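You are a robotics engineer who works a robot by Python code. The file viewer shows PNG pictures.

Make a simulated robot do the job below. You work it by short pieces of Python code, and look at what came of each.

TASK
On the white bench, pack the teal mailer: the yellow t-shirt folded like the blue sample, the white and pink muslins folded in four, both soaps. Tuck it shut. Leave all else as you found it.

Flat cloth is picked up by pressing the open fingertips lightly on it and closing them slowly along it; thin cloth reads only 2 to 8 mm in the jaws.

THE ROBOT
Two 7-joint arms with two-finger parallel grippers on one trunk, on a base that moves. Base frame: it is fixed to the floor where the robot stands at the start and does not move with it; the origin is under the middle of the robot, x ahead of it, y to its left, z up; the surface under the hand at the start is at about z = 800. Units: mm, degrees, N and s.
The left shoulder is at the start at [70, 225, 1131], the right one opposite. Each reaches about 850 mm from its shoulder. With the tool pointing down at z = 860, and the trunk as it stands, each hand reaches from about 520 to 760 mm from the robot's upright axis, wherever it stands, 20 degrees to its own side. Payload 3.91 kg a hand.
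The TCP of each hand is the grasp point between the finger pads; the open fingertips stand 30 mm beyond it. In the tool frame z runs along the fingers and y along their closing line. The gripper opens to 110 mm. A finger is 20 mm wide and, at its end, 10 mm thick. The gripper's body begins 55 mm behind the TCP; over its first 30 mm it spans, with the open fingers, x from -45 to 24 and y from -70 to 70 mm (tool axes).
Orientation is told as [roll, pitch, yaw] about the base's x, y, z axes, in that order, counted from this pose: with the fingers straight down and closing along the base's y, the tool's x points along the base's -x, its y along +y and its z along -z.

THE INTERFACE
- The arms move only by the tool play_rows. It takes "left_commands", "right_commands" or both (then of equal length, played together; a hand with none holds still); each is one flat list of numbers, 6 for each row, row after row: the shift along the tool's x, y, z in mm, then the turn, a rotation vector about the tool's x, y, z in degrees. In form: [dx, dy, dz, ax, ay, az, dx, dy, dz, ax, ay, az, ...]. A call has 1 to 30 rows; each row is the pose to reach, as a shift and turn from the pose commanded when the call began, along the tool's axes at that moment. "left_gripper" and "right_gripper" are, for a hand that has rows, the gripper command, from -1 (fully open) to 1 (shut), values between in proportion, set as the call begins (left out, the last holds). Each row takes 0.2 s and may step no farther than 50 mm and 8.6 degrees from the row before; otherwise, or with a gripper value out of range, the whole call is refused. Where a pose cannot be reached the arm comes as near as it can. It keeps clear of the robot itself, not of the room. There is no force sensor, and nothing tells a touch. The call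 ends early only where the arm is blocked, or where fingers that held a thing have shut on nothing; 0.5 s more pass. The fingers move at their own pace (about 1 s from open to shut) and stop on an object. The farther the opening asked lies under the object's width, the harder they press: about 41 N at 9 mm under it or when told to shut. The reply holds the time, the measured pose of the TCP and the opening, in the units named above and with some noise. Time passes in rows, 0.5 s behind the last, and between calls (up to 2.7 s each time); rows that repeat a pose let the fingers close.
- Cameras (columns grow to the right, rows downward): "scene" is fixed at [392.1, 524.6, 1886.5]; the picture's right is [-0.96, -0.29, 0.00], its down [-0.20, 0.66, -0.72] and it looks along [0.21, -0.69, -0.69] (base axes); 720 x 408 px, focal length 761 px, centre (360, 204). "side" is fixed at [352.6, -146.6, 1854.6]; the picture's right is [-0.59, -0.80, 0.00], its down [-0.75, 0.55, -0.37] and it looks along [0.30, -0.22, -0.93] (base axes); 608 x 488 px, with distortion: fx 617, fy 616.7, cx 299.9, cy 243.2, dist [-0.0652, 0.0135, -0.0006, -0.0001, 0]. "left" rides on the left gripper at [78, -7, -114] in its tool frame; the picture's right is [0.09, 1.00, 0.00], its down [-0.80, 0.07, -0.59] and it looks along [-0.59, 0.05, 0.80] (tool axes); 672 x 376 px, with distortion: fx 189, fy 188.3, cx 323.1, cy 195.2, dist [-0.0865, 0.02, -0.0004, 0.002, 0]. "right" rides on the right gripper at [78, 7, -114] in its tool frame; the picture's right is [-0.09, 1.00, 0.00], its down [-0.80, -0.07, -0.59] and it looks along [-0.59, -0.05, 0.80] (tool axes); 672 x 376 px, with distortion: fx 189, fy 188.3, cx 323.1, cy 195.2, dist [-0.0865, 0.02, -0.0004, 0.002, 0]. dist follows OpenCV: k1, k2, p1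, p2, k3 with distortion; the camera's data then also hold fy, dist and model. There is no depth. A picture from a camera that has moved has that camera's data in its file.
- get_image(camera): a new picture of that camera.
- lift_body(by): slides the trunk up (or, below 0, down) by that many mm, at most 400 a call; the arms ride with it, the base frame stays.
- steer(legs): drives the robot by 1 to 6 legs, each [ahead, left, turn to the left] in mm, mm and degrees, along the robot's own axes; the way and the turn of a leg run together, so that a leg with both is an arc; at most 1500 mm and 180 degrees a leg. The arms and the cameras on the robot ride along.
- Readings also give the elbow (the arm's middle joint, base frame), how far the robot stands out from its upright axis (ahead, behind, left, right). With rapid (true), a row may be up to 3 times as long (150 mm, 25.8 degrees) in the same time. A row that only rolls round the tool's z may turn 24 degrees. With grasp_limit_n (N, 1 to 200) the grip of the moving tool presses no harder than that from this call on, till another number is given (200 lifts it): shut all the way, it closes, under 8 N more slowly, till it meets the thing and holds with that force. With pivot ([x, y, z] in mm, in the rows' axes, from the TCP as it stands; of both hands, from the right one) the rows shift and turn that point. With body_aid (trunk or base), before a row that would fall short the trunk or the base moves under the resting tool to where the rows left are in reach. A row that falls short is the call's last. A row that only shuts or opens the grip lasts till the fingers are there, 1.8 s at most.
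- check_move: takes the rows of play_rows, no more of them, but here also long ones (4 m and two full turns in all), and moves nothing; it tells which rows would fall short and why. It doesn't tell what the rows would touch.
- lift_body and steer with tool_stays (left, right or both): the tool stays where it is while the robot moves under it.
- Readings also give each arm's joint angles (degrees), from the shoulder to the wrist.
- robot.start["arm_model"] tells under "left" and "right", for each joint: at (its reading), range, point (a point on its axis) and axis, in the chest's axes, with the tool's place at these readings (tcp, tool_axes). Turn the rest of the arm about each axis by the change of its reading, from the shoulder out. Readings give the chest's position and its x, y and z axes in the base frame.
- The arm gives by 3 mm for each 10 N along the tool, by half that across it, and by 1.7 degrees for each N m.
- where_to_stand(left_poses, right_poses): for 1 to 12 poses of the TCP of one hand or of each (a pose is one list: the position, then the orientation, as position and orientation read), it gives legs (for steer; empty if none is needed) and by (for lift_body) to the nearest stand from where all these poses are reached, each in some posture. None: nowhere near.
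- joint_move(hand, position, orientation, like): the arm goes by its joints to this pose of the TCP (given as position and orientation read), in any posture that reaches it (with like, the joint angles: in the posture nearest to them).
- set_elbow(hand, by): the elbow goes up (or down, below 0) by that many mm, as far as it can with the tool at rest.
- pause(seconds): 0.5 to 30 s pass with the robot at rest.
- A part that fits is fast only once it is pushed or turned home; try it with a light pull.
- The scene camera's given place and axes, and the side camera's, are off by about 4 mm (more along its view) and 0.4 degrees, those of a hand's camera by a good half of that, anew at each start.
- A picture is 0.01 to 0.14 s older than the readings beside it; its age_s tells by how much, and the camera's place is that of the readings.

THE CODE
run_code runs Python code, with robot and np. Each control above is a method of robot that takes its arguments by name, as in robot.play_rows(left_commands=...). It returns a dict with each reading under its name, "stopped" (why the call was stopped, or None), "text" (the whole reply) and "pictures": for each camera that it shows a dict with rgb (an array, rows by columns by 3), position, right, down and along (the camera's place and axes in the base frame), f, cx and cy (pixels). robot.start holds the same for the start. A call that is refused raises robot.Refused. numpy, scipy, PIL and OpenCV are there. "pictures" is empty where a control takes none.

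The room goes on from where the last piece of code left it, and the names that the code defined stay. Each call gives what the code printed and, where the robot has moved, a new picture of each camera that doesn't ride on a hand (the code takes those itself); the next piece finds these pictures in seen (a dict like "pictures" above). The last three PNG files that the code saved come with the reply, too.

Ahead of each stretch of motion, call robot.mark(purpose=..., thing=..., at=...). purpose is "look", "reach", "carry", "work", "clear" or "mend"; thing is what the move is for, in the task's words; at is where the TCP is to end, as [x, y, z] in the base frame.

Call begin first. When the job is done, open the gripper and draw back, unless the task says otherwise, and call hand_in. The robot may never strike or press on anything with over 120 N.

Request:
begin()

```text
The code runs in /workdir/runs/start0.
t: 0.0
left_position: [306.9, -2.6, 1040.8]
left_orientation: [0.1, 0.2, 0.0]
left_gripper_width: 110.0
left_joint angles: [155.0, 14.3, -112.7, 124.0, -46.3, 48.9, -153.4]
left_elbow: [202.0, 281.0, 1395.0]
right_position: [411.7, -456.3, 998.2]
right_orientation: [0.2, 0.0, 0.0]
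right_gripper_width: 110.0
right_joint angles: [-7.9, 129.1, 1.4, 103.9, -70.8, 35.3, 113.4]
right_elbow: [116.0, -458.0, 1316.0]
trunk travel left (down, up): [-626.0, 314.0]
robot x, y, heading: [-1.5, 0.2, 0.1]
stands out: [460.0, 260.0, 350.0, 530.0]
chest position: [3.3, -2.0, 1130.9]
chest axes: [[1.0, 0.0, -0.0029], [0.0, 1.0, 0.0018], [0.0029, -0.0018, 1.0]]
at 0 s; pictures: scene, side
```

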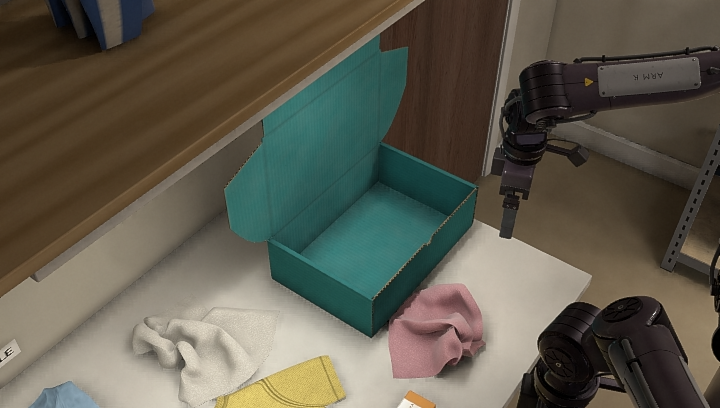

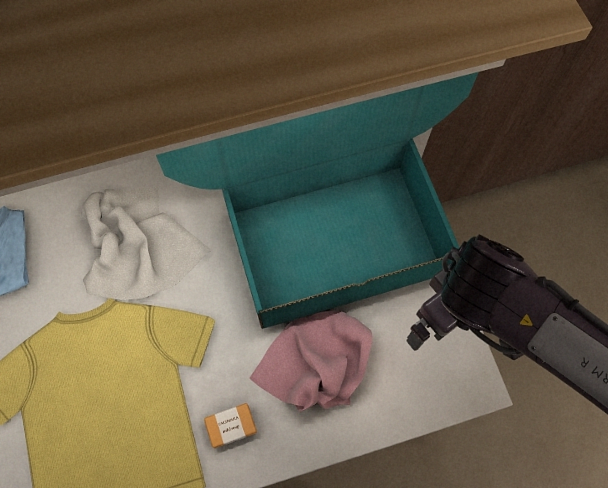

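```python
import json, os
from PIL import Image
print(robot.start.keys())
for k,v in robot.start.items():
    if k not in ('pictures',): print(k, v)
for c in ['left','right','scene','side']:
    r=robot.get_image(camera=c)
    p=r['pictures'][c]
    print(c,{k:v for k,v in p.items() if k!='rgb'})
    im=Image.fromarray(p['rgb']); im=im.resize((im.width*2,im.height*2),Image.LANCZOS); im.save(f's0_{c}.png')
print(os.getcwd())
print([a for a in dir(robot) if not a.startswith('_')])
```

```text
dict_keys(['stopped', 'text', 't', 'left_position', 'left_orientation', 'left_gripper_width', 'left_joint angles', 'left_elbow', 'right_position', 'right_orientation', 'right_gripper_width', 'right_joint angles', 'right_elbow', 'trunk travel left (down, up)', 'robot x, y, heading', 'stands out', 'chest position', 'chest axes', 'pictures', 'arm_model'])
stopped None
text t: 0.0
left_position: [306.9, -2.6, 1040.8]
left_orientation: [0.1, 0.2, 0.0]
left_gripper_width: 110.0
left_joint angles: [155.0, 14.3, -112.7, 124.0, -46.3, 48.9, -153.4]
left_elbow: [202.0, 281.0, 1395.0]
right_position: [411.7, -456.3, 998.2]
right_orientation: [0.2, 0.0, 0.0]
right_gripper_width: 110.0
right_joint angles: [-7.9, 129.1, 1.4, 103.9, -70.8, 35.3, 113.4]
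right_elbow: [116.0, -458.0, 1316.0]
trunk travel left (down, up): [-626.0, 314.0]
robot x, y, heading: [-1.5, 0.2, 0.1]
stands out: [460.0, 260.0, 350.0, 530.0]
chest position: [3.3, -2.0, 1130.9]
chest axes: [[1.0, 0.0, -0.0029], [0.0, 1.0, 0.0018], [0.0029, -0.0018, 1.0]]
t 0.0
left_position [306.9, -2.6, 1040.8]
left_orientation [0.1, 0.2, 0.0]
left_gripper_width 110.0
left_joint angles [155.0, 14.3, -112.7, 124.0, -46.3, 48.9, -153.4]
left_elbow [202.0, 281.0, 1395.0]
right_position [411.7, -456.3, 998.2]
right_orientation [0.2, 0.0, 0.0]
right_gripper_width 110.0
right_joint angles [-7.9, 129.1, 1.4, 103.9, -70.8, 35.3, 113.4]
right_elbow [116.0, -458.0, 1316.0]
trunk travel left (down, up) [-626.0, 314.0]
robot x, y, heading [-1.5, 0.2, 0.1]
stands out [460.0, 260.0, 350.0, 530.0]
chest position [3.3, -2.0, 1130.9]
chest axes [[1.0, 0.0, -0.0029], [0.0, 1.0, 0.0018], [0.0029, -0.0018, 1.0]]
arm_model {'left': {'at': [155.04, 14.33, -112.68, 123.96, -46.25, 48.91, -153.36], 'range': [[-66.0, 170.0], [-23.0, 147.0], [-147.0, 147.0], [2.0, 144.0], [-84.0, 84.0], [-115.0, 115.0], [-172.0, 172.0]], 'point': [[66.7, 157.0, 0.1], [66.7, 227.0, 0.0], [103.3, 249.4, 79.1], [197.5, 283.9, 264.7], [250.0, 27.0, 151.0], [300.6, 1.6, 101.8], [300.7, 1.4, 46.8]], 'axis': [[0.0, -1.0, 0.0018], [-0.9078, 0.0007, 0.4194], [-0.4064, -0.2491, -0.8791], [0.7976, 0.3727, -0.4743], [-0.5861, 0.2927, -0.7555], [0.4484, 0.8938, -0.0015], [-0.0018, 0.0026, 1.0]], 'slides': [False, False, False, False, False, False, False], 'tcp': [300.9, 1.1, -88.2], 'tool_axes': [[-1.0, 0.0, -0.0018], [0.0, 1.0, -0.0026], [0.0018, -0.0026, -1.0]]}, 'right': {'at': [-7.93, 129.09, 1.36, 103.94, -70.76, 35.28, 113.45], 'range': [[-66.0, 170.0], [-23.0, 147.0], [-147.0, 147.0], [2.0, 144.0], [-84.0, 84.0],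 [-115.0, 115.0], [-172.0, 172.0]], 'point': [[66.7, -153.0, 0.7], [66.7, -223.0, 0.8], [74.4, -292.7, 57.1], [112.1, -455.2, 186.3], [387.4, -412.9, 122.6], [405.0, -452.6, 61.5], [405.3, -452.7, 6.5]], 'axis': [[0.0, -1.0, 0.0018], [-0.9908, 0.0002, 0.1351], [0.0852, -0.775, 0.6262], [0.0812, 0.6318, 0.7709], [0.3219, -0.7486, 0.5796], [0.9174, 0.398, 0.0046], [0.0052, -0.0005, -1.0]], 'slides': [False, False, False, False, False, False, False], 'tcp': [405.9, -452.7, -128.5], 'tool_axes': [[-1.0, -0.0001, -0.0052], [-0.0001, 1.0, -0.0005], [0.0052, -0.0005, -1.0]]}}
left {'position': array([ 231. ,   -9.1, 1155.9]), 'right': array([-0.0863,  0.9962,  0.0018]), 'down': array([0.8039, 0.0685, 0.5908]), 'along': array([ 0.5885,  0.0525, -0.8068]), 'f': 189.0, 'cx': 323.1, 'cy': 195.2, 'fy': 188.3, 'dist': array([-0.0865,  0.02  , -0.0004,  0.002 ,  0.    ]), 'model': 'radial', 'age_s': 0.043}
right {'position': array([ 333.6, -451. , 1113.9]), 'right': array([0.0895, 0.996 , 0.0032]), 'down': array([ 0.8017, -0.074 ,  0.5931]), 'along': array([ 0.591 , -0.0505, -0.8051]), 'f': 189.0, 'cx': 323.1, 'cy': 195.2, 'fy': 188.3, 'dist': array([-0.0865,  0.02  , -0.0004,  0.002 ,  0.    ]), 'model': 'radial', 'age_s': 0.051}
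scene {'position': array([ 392.1,  524.6, 1886.5]), 'right': array([-0.9564, -0.292 ,  0.    ]), 'down': array([-0.2024,  0.6629, -0.7208]), 'along': array([ 0.2105, -0.6894, -0.6931]), 'f': 761.3, 'cx': 360.0, 'cy': 204.0, 'age_s': 0.05}
side {'position': array([ 352.6, -146.6, 1854.6]), 'right': array([-0.5935, -0.8048,  0.    ]), 'down': array([-0.7482,  0.5518, -0.3685]), 'along': array([ 0.2966, -0.2187, -0.9296]), 'f': 617.0, 'cx': 299.9, 'cy': 243.2, 'fy': 616.7, 'dist': array([-0.0652,  0.0135, -0.0006, -0.0001,  0.    ]), 'model': 'radial', 'age_s': 0.032}
/workdir/runs/start0
['Refused', 'start']
at 0 s; pictures: s0_right.png, s0_scene.png, s0_side.png
```

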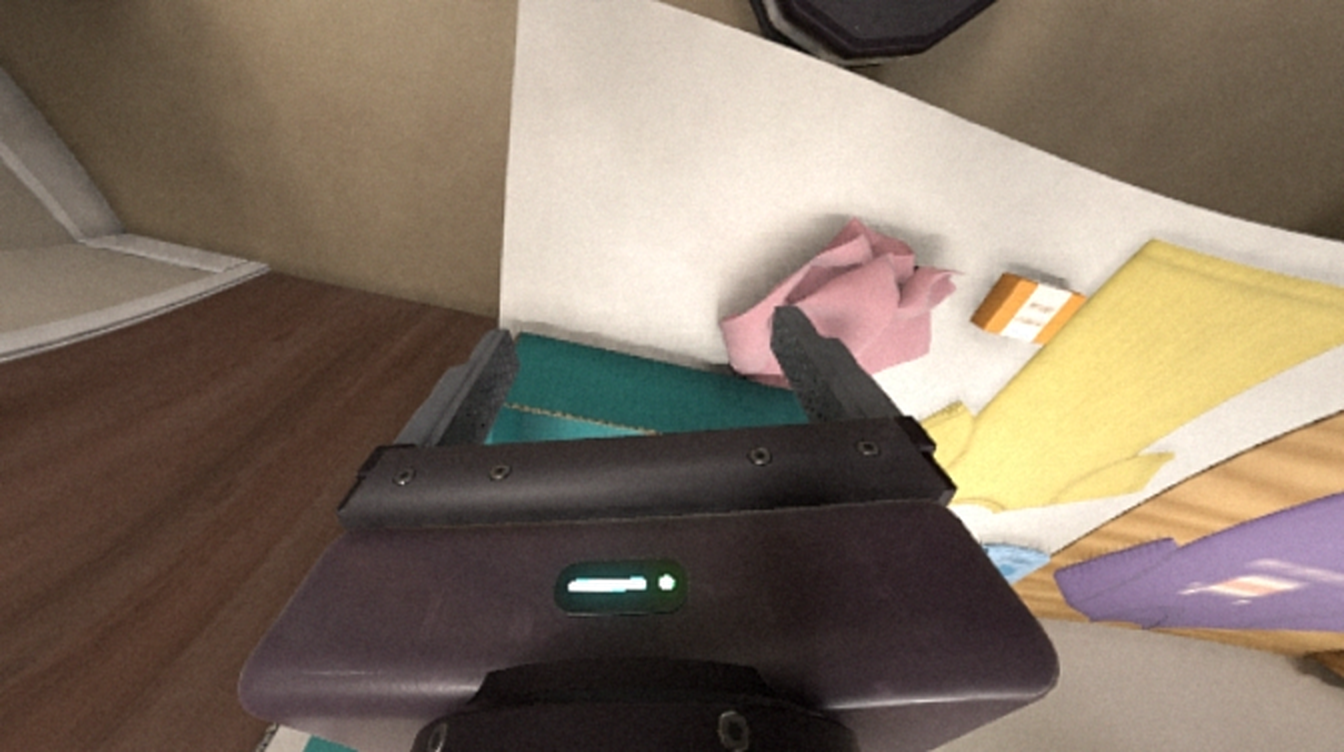

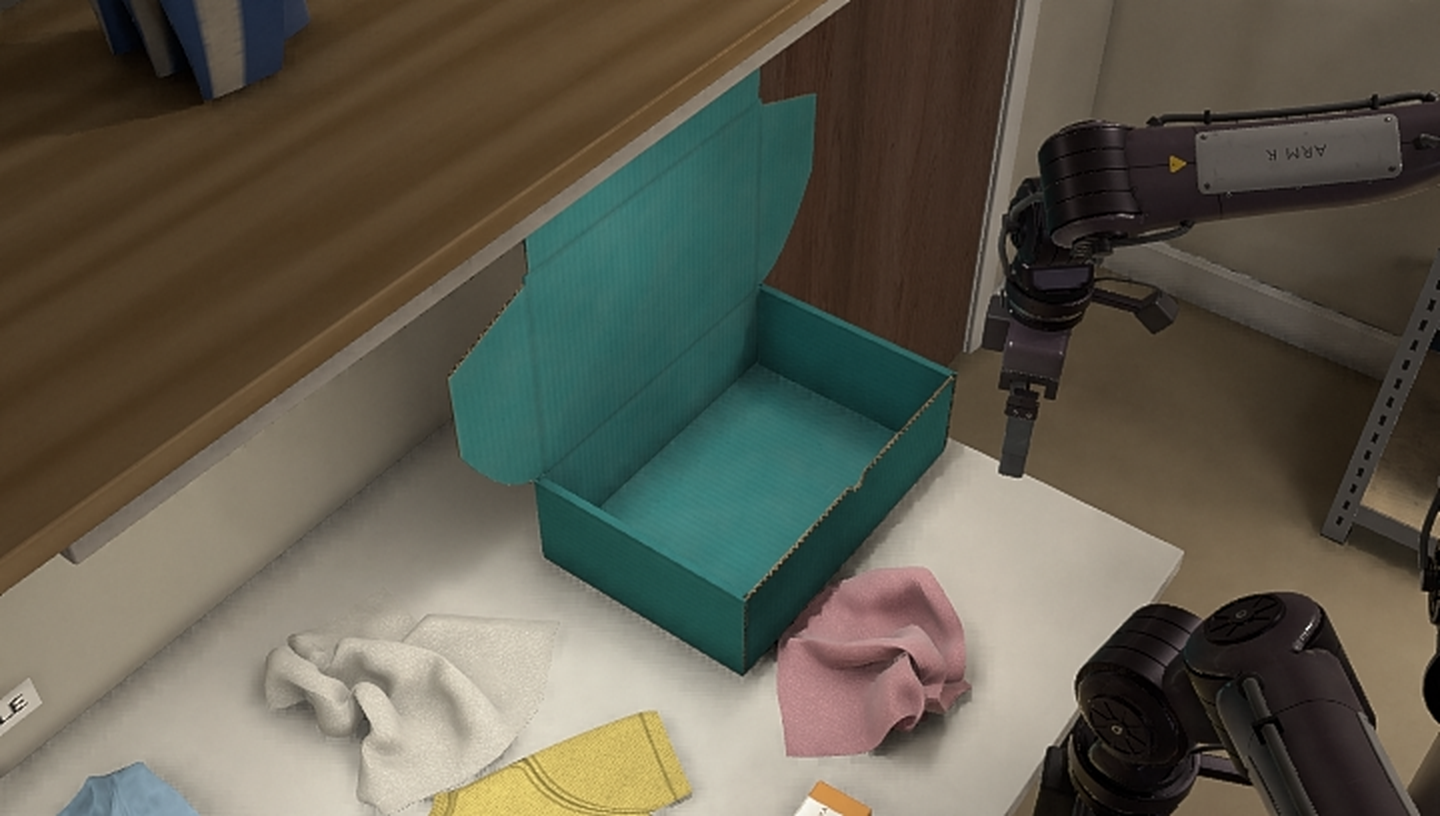

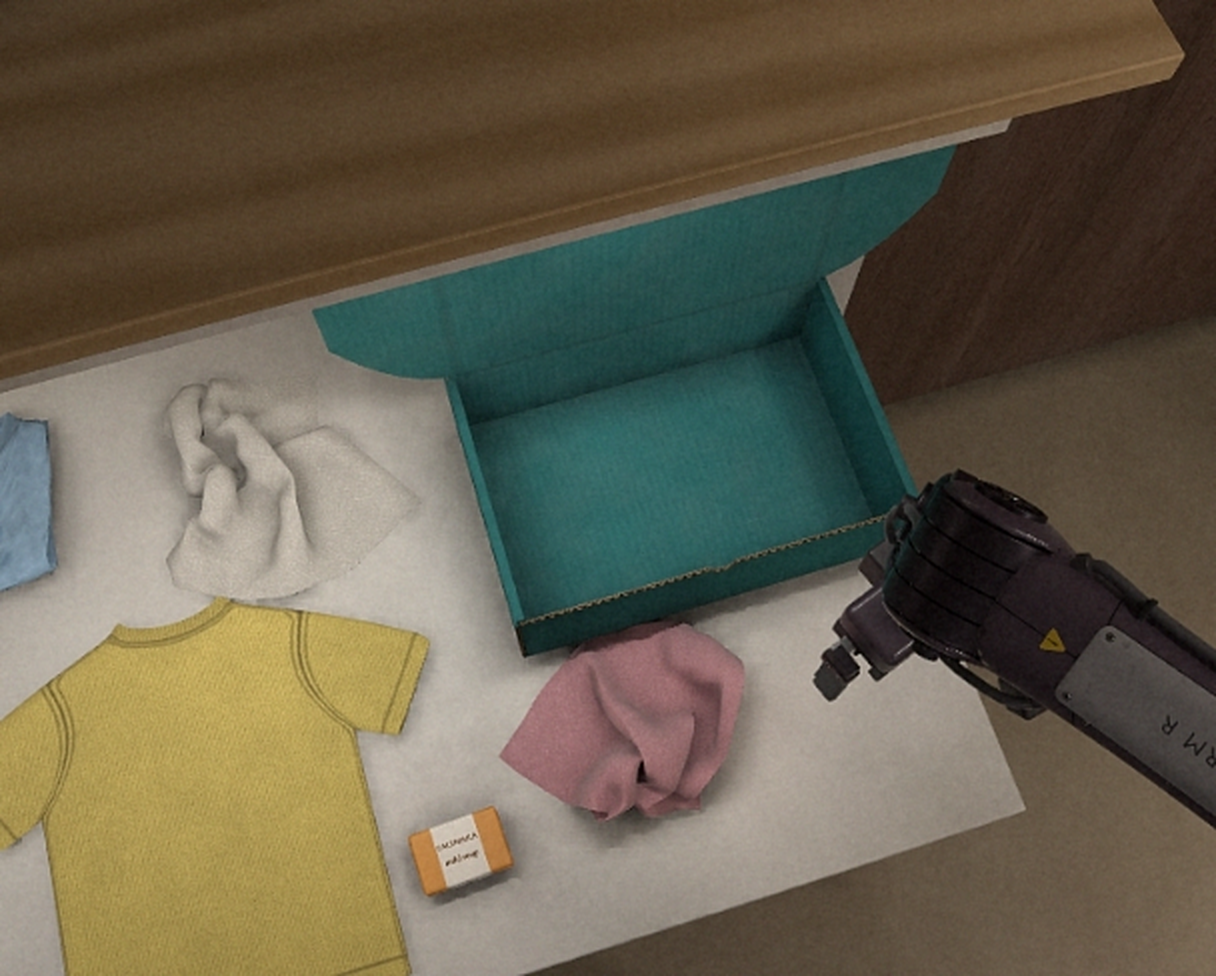

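View /workdir/runs/start0/s0_left.png

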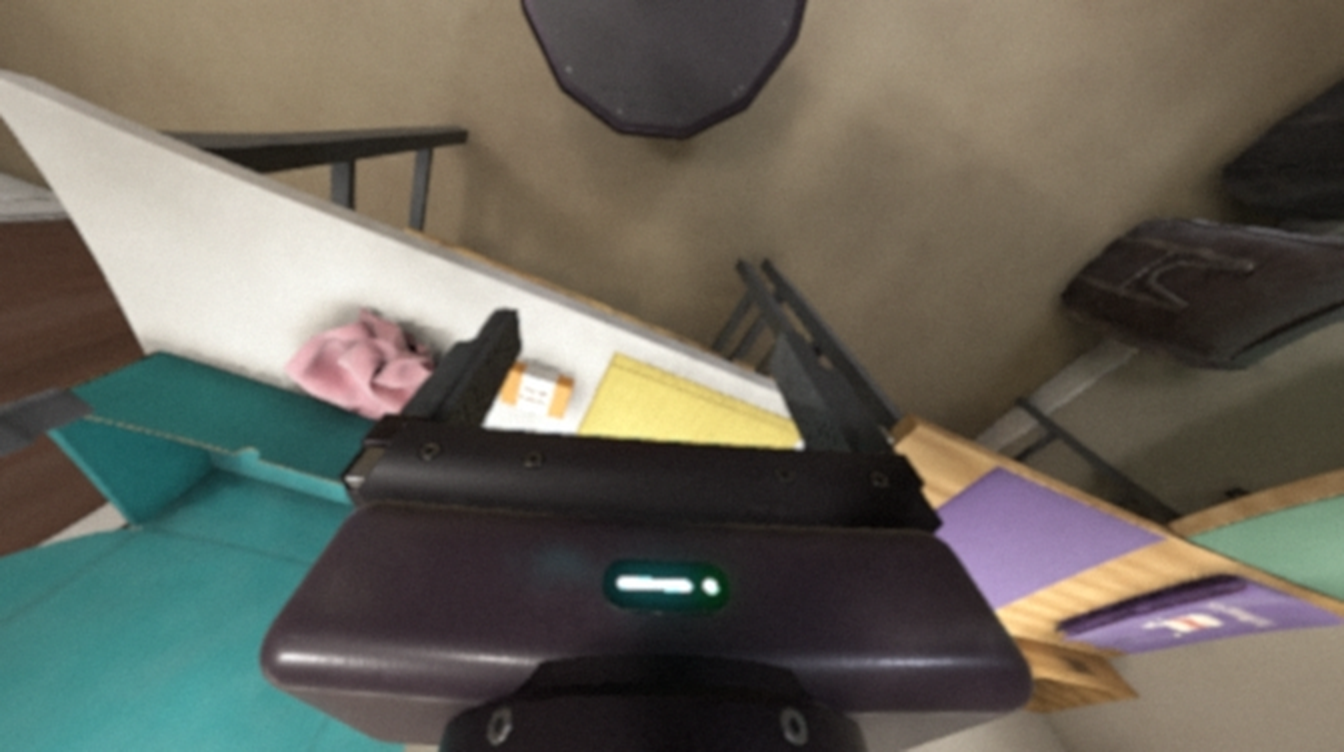

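```python
lib = r'''
import numpy as np, cv2
from PIL import Image, ImageDraw
from scipy.spatial.transform import Rotation as Rot
def camR(p): return np.array([p['right'],p['down'],p['along']],float)
def camK(p): return np.array([[p['f'],0,p['cx']],[0,p.get('fy',p['f']),p['cy']],[0,0,1.]])
def camD(p): return np.array(p.get('dist',np.zeros(5)),float)
def proj(p,X):
    X=np.asarray(X,float); sh=X.shape[:-1]; X=X.reshape(-1,3)
    c=(X-np.asarray(p['position']))@camR(p).T
    z=c[:,2]; x=c[:,0]/z; y=c[:,1]/z
    k1,k2,p1,p2,k3=camD(p); r2=x*x+y*y
    f=1+k1*r2+k2*r2*r2+k3*r2**3
    xd=x*f+2*p1*x*y+p2*(r2+2*x*x); yd=y*f+p1*(r2+2*y*y)+2*p2*x*y
    u=p['f']*xd+p['cx']; v=p.get('fy',p['f'])*yd+p['cy']
    bad=(z<=1)|(r2>9); u[bad]=-1e4; v[bad]=-1e4
    return np.stack([u,v],-1).reshape(sh+(2,))
def ray(p,uv):
    uv=np.asarray(uv,float).reshape(-1,1,2)
    n=cv2.undistortPointsIter(uv,camK(p),camD(p),None,None,(3,100,1e-9)).reshape(-1,2)
    d=np.c_[n,np.ones(len(n))]@camR(p)
    return d/np.linalg.norm(d,axis=1,keepdims=True)
def onz(p,uv,z):
    d=ray(p,uv); o=np.asarray(p['position'],float)
    t=(z-o[2])/d[:,2]
    r=o+d*t[:,None]
    return r[0] if np.ndim(uv)==1 else r
def tri(obs):
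    A=np.zeros((3,3)); b=np.zeros(3); L=[]
    for p,uv in obs:
        d=ray(p,uv)[0]; o=np.asarray(p['position'],float); M=np.eye(3)-np.outer(d,d); A+=M; b+=M@o; L.append((M,o))
    X=np.linalg.solve(A,b)
    return X,[round(float(np.linalg.norm(M@(X-o))),1) for M,o in L]
def crop(p,box,s,name,grid=0):
    im=Image.fromarray(p['rgb']).crop(box); im=im.resize((im.width*s,im.height*s),Image.BICUBIC)
    if grid:
        d=ImageDraw.Draw(im)
        for u in range((box[0]//grid+1)*grid,box[2],grid):
            X=(u-box[0]+.5)*s; d.line([(X,0),(X,8)],fill=(255,0,0)); d.text((X+2,8),str(u),fill=(255,0,0))
        for v in range((box[1]//grid+1)*grid,box[3],grid):
            Y=(v-box[1]+.5)*s; d.line([(0,Y),(8,Y)],fill=(255,0,0)); d.text((10,Y-4),str(v),fill=(255,0,0))
    im.save(name); return im
'''
open('lib.py','w').write(lib); exec(lib)
P0={c:robot.get_image(camera=c)['pictures'][c] for c in ['left','right','scene','side']}
# triangulation of corresponding points
pairs={'bench corner':((1184,551),(1025,810)),
'box FL bottom':((743,674),(526,656)),'box FL top':((746,599),(517,625)),'box BL top':((539,481),(446,379)),'box BR top':((763,285),(824,278)),
'inner BR bottom':((756,363),(800,337)),'sleeve corner1':((657,711),(429,637)),'sleeve corner2':((691,796),(402,735)),'pink corner':((787,755),(500,756)),'white corner':((560,622),(420,500)),'notch':((863,483),(721,569))}
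for k,(a,b) in pairs.items():
    print(k,*tri([(P0['scene'],np.array(a)/2-.25),(P0['side'],np.array(b)/2-.25)]))
```

```text
bench corner [ 243.4124956  -514.44759748  783.36796125] [4.2, 4.2]
box FL bottom [ 605.04983213 -249.40115517  789.39398812] [2.8, 2.8]
box FL top [ 604.09612133 -247.89681139  896.12544764] [1.9, 1.9]
box BL top [ 820.53888784 -324.62362173  894.51938677] [0.9, 0.9]
box BR top [ 706.77245161 -659.95436432  885.43641491] [1.1, 1.1]
inner BR bottom [ 708.92420245 -652.36916769  781.53720097] [2.7, 2.7]
sleeve corner1 [ 666.9797158  -189.6063026   791.47677247] [0.3, 0.3]
sleeve corner2 [ 612.53262308 -122.51975777  784.24330526] [2.7, 2.7]
pink corner [ 546.38815044 -180.70812191  789.18163081] [2.7, 2.7]
white corner [ 781.17740042 -254.9656132   791.57302955] [1.0, 1.0]
notch [ 543.36099828 -409.72232389  891.87654986] [0.4, 0.4]
at 0 s; pictures: none, as the robot has not moved
```

```python
s=P0['side']
e=onz(s,[[1025/2,810/2],[520/2,975/2],[968/2,680/2],[862/2,262/2]],790); print(e)
d=e[1]-e[0]; print(np.degrees(np.arctan2(d[1],d[0])))
d=e[3]-e[0]; print(np.degrees(np.arctan2(d[1],d[0])))
lib2=r'''
TH=np.radians(-19.5)
BU=np.array([np.cos(TH),np.sin(TH),0]); BV=np.array([-np.sin(TH),np.cos(TH),0]); BZ=np.array([0,0,1.])
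BM=np.array([BU,BV,BZ]).T
def W(u,v=None,z=None):
    q=np.asarray(u,float) if v is None else np.array([u,v,z],float)
    return q@BM.T
def B(X): return np.asarray(X,float)@BM
def ortho(p,z,u0,u1,v0,v1,s=1.0,name=None,grid=50,gain=1.0):
    # picture: up = +u (away from the robot), left = +v
    us=u1-(np.arange(int((u1-u0)*s))+.5)/s; vs=v1-(np.arange(int((v1-v0)*s))+.5)/s
    U,V=np.meshgrid(us,vs,indexing='ij')
    uv=proj(p,W(np.stack([U,V,np.full_like(U,z)],-1))).astype(np.float32)
    im=cv2.remap(p['rgb'],uv[...,0],uv[...,1],cv2.INTER_CUBIC)
    im=Image.fromarray(np.clip(im*gain,0,255).astype(np.uint8))
    if grid:
        ov=Image.new('RGBA',im.size,(0,0,0,0)); d=ImageDraw.Draw(ov)
        for u in range(int(np.ceil(u0/grid))*grid,int(u1)+1,grid):
            y=(u1-u)*s; d.line([(0,y),(im.width,y)],fill=(0,0,255,60)); d.text((2,y-11),str(u),fill=(255,0,0,255))
        for v in range(int(np.ceil(v0/grid))*grid,int(v1)+1,grid):
            x=(v1-v)*s; d.line([(x,0),(x,im.height)],fill=(0,0,255,60)); d.text((x+2,2),str(v),fill=(255,0,0,255))
        im=Image.alpha_composite(im.convert('RGBA'),ov).convert('RGB')
    if name: im.save(name)
    return im
'''
open('lib2.py','w').write(lib2); exec(lib2)
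ortho(P0['side'],790,300,1200,-500,900,1,'o_side.png')
ortho(P0['right'],790,300,1200,-500,900,1,'o_right.png')
ortho(P0['left'],790,300,1200,-500,900,1,'o_left.png')
ortho(P0['scene'],790,300,1200,-500,900,1,'o_scene.png')
```

```text
[[ 239.30789913 -512.18344123  790.        ]
 [ 387.85729248  -92.30016713  790.        ]
 [ 352.3384333  -548.95281119  790.        ]
 [ 731.18726851 -753.336097    790.        ]]
70.51686448471453
-26.117229449912355
at 0 s; pictures: o_right.png, o_left.png, o_scene.png
```

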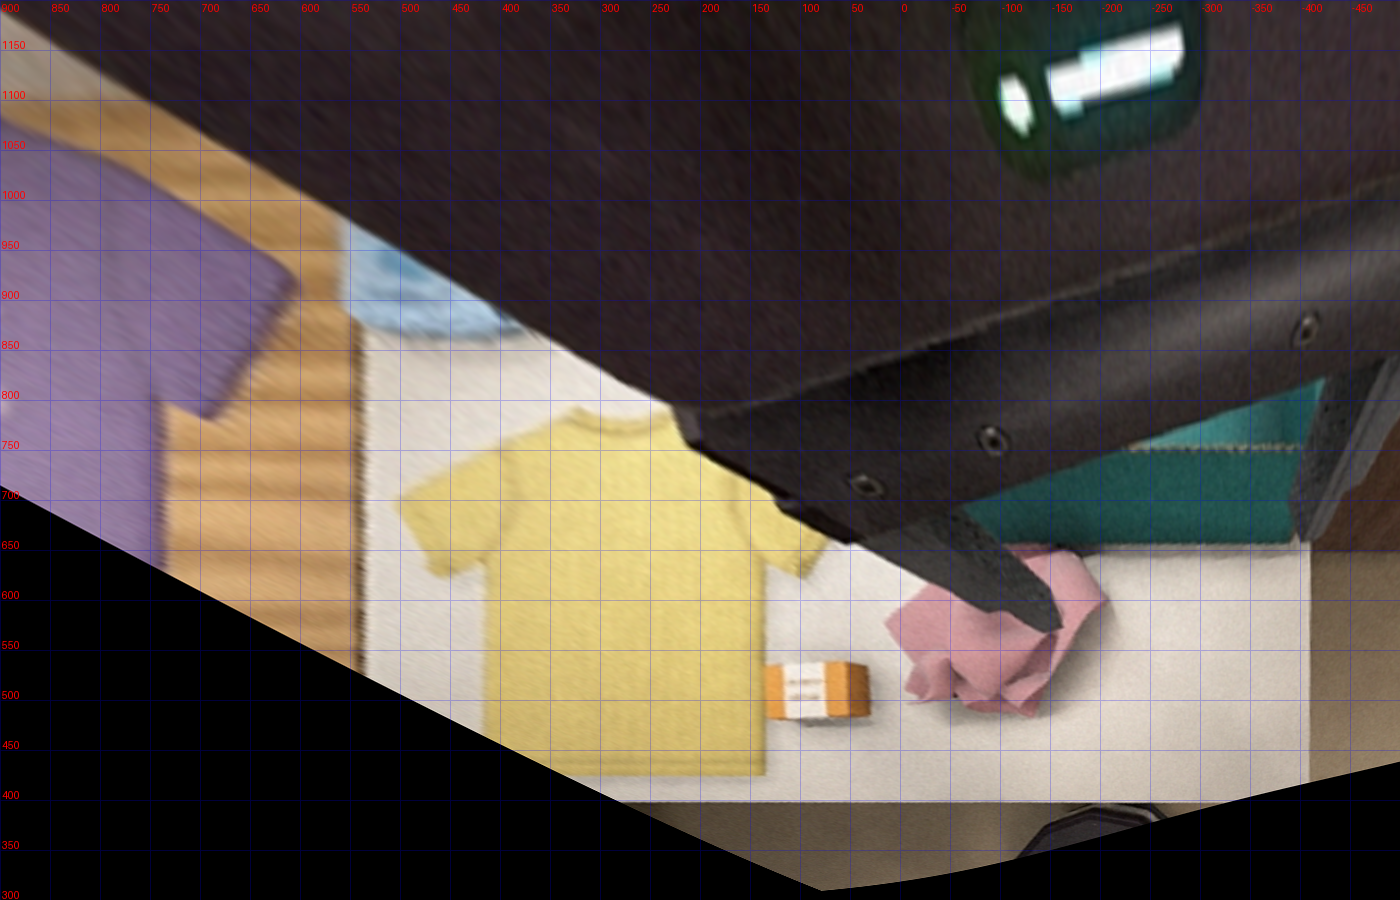

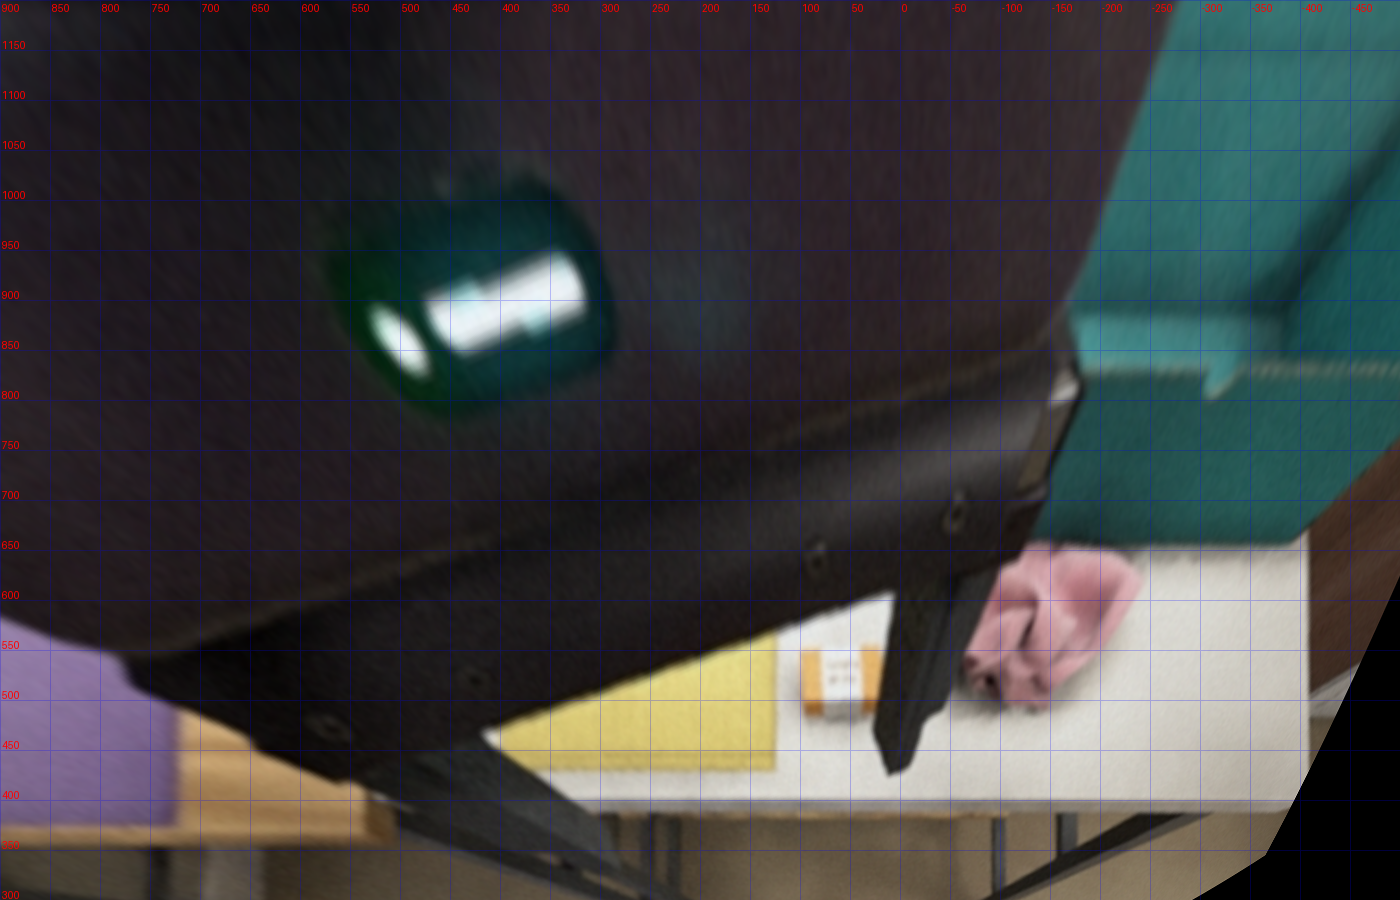

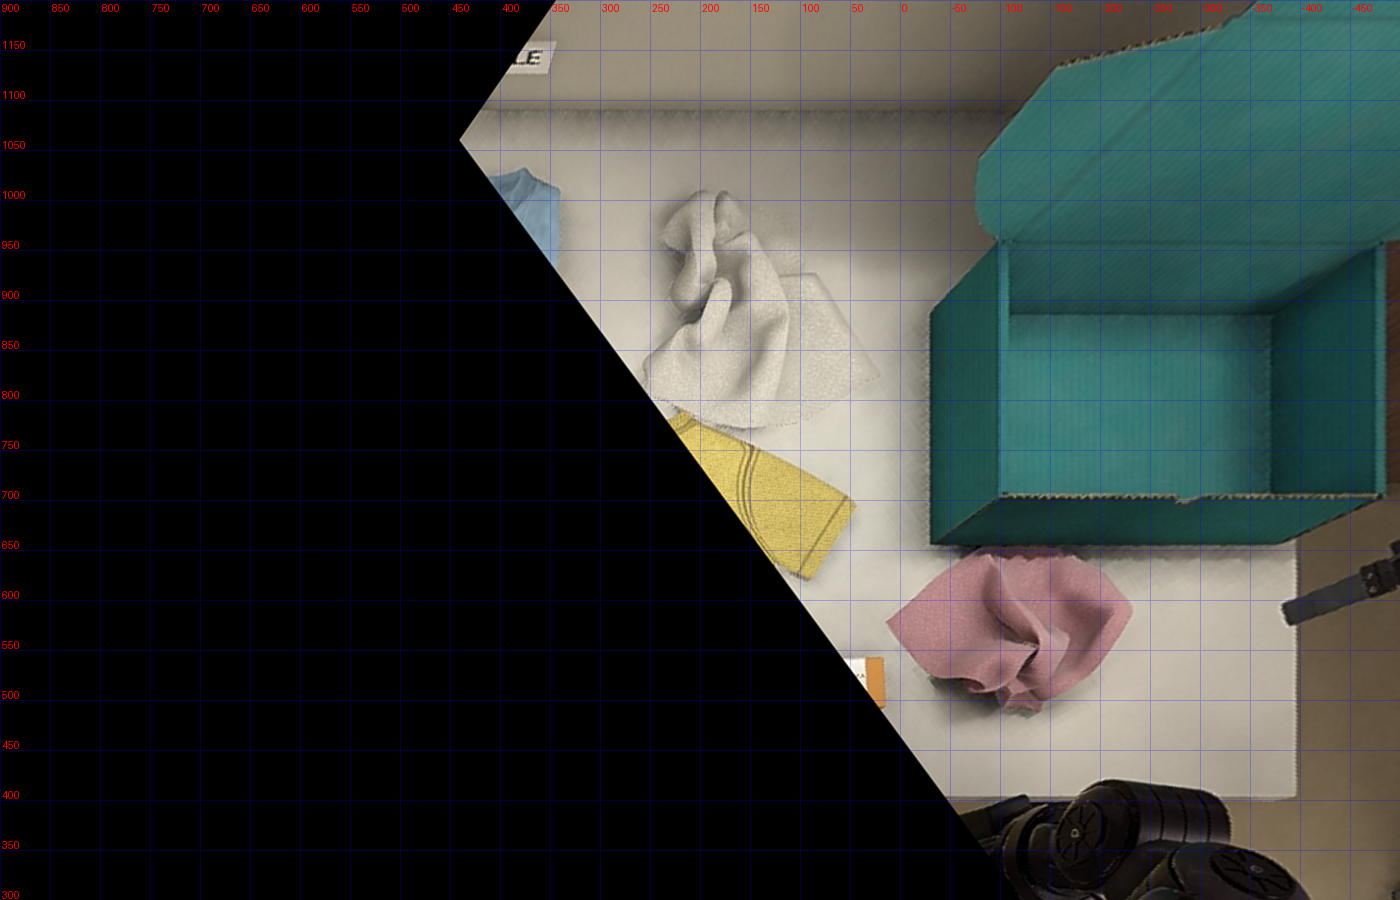

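View /workdir/runs/start0/o_side.png

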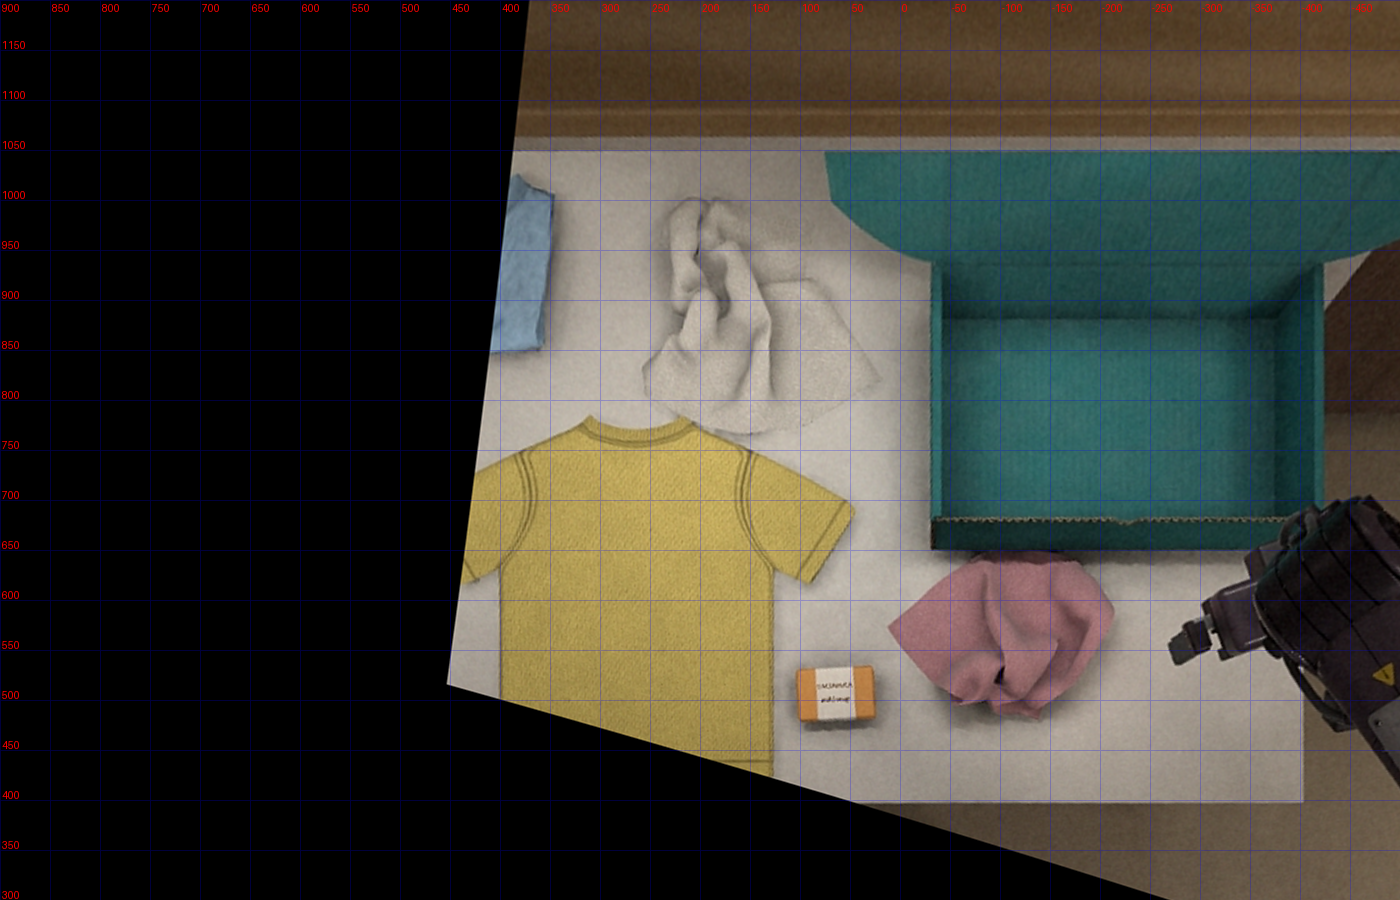

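```python
import time
def line_uz(obs):
    # a line along v: intersect in the u-z plane
    A=[];b=[]
    for p,uv in obs:
        d=B(ray(p,np.array(uv)/2-.25)[0]); o=B(p['position']); n=np.array([d[2],-d[0]]); n/=np.linalg.norm(n); A.append(n); b.append(n@o[[0,2]])
    return np.linalg.lstsq(np.array(A),np.array(b),rcond=None)[0]
sc,sd=P0['scene'],P0['side']
print('shelf lower edge',line_uz([(sc,(0,592)),(sc,(820,3)),(sd,(1172,77)),(sd,(0,378))]))
print('lamp lower edge',line_uz([(sc,(76,561)),(sc,(848,0)),(sd,(1007,131)),(sd,(0,391))]))
for k,(a,b) in pairs.items():
    print(k,B(tri([(P0['scene'],np.array(a)/2-.25),(P0['side'],np.array(b)/2-.25)])[0]).round(1))
print(B(sc['position']),B(sd['position']))
# averaged pictures for less grain
def avg(c,n=6):
    ps=[robot.get_image(camera=c)['pictures'][c] for i in range(n)]
    p=dict(ps[-1]); p['rgb']=np.mean([q['rgb'] for q in ps],0).round().astype(np.uint8); return p
A0={c:avg(c) for c in ['left','right','scene','side']}
crop(A0['scene'],(200,20,500,350),4,'c1.png',20)
crop(A0['right'],(340,90,672,330),4,'c2.png',20)
crop(A0['side'],(60,160,400,460),4,'c3.png',20)
print(robot.get_image(camera='left')['text'])
```

```text
shelf lower edge [ 685.13381024 1381.44679211]
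lamp lower edge [ 688.86399547 1364.72071936]
bench corner [ 401.2 -403.7  783.4]
box FL bottom [653.6 -33.1 789.4]
box FL top [652.2 -32.  896.1]
box BL top [881.8 -32.1 894.5]
box BR top [ 886.5 -386.2  885.4]
inner BR bottom [ 886.  -378.3  781.5]
sleeve corner1 [692.   43.9 791.5]
sleeve corner2 [618.3  89.  784.2]
pink corner [575.4  12.  789.2]
white corner [821.5  20.4 791.6]
notch [ 649.  -204.8  891.9]
[ 194.4946503   625.39539573 1886.5       ] [ 381.31147532  -20.49094403 1854.6       ]
taken
at 0 s; pictures: c1.png, c2.png, c3.png
```

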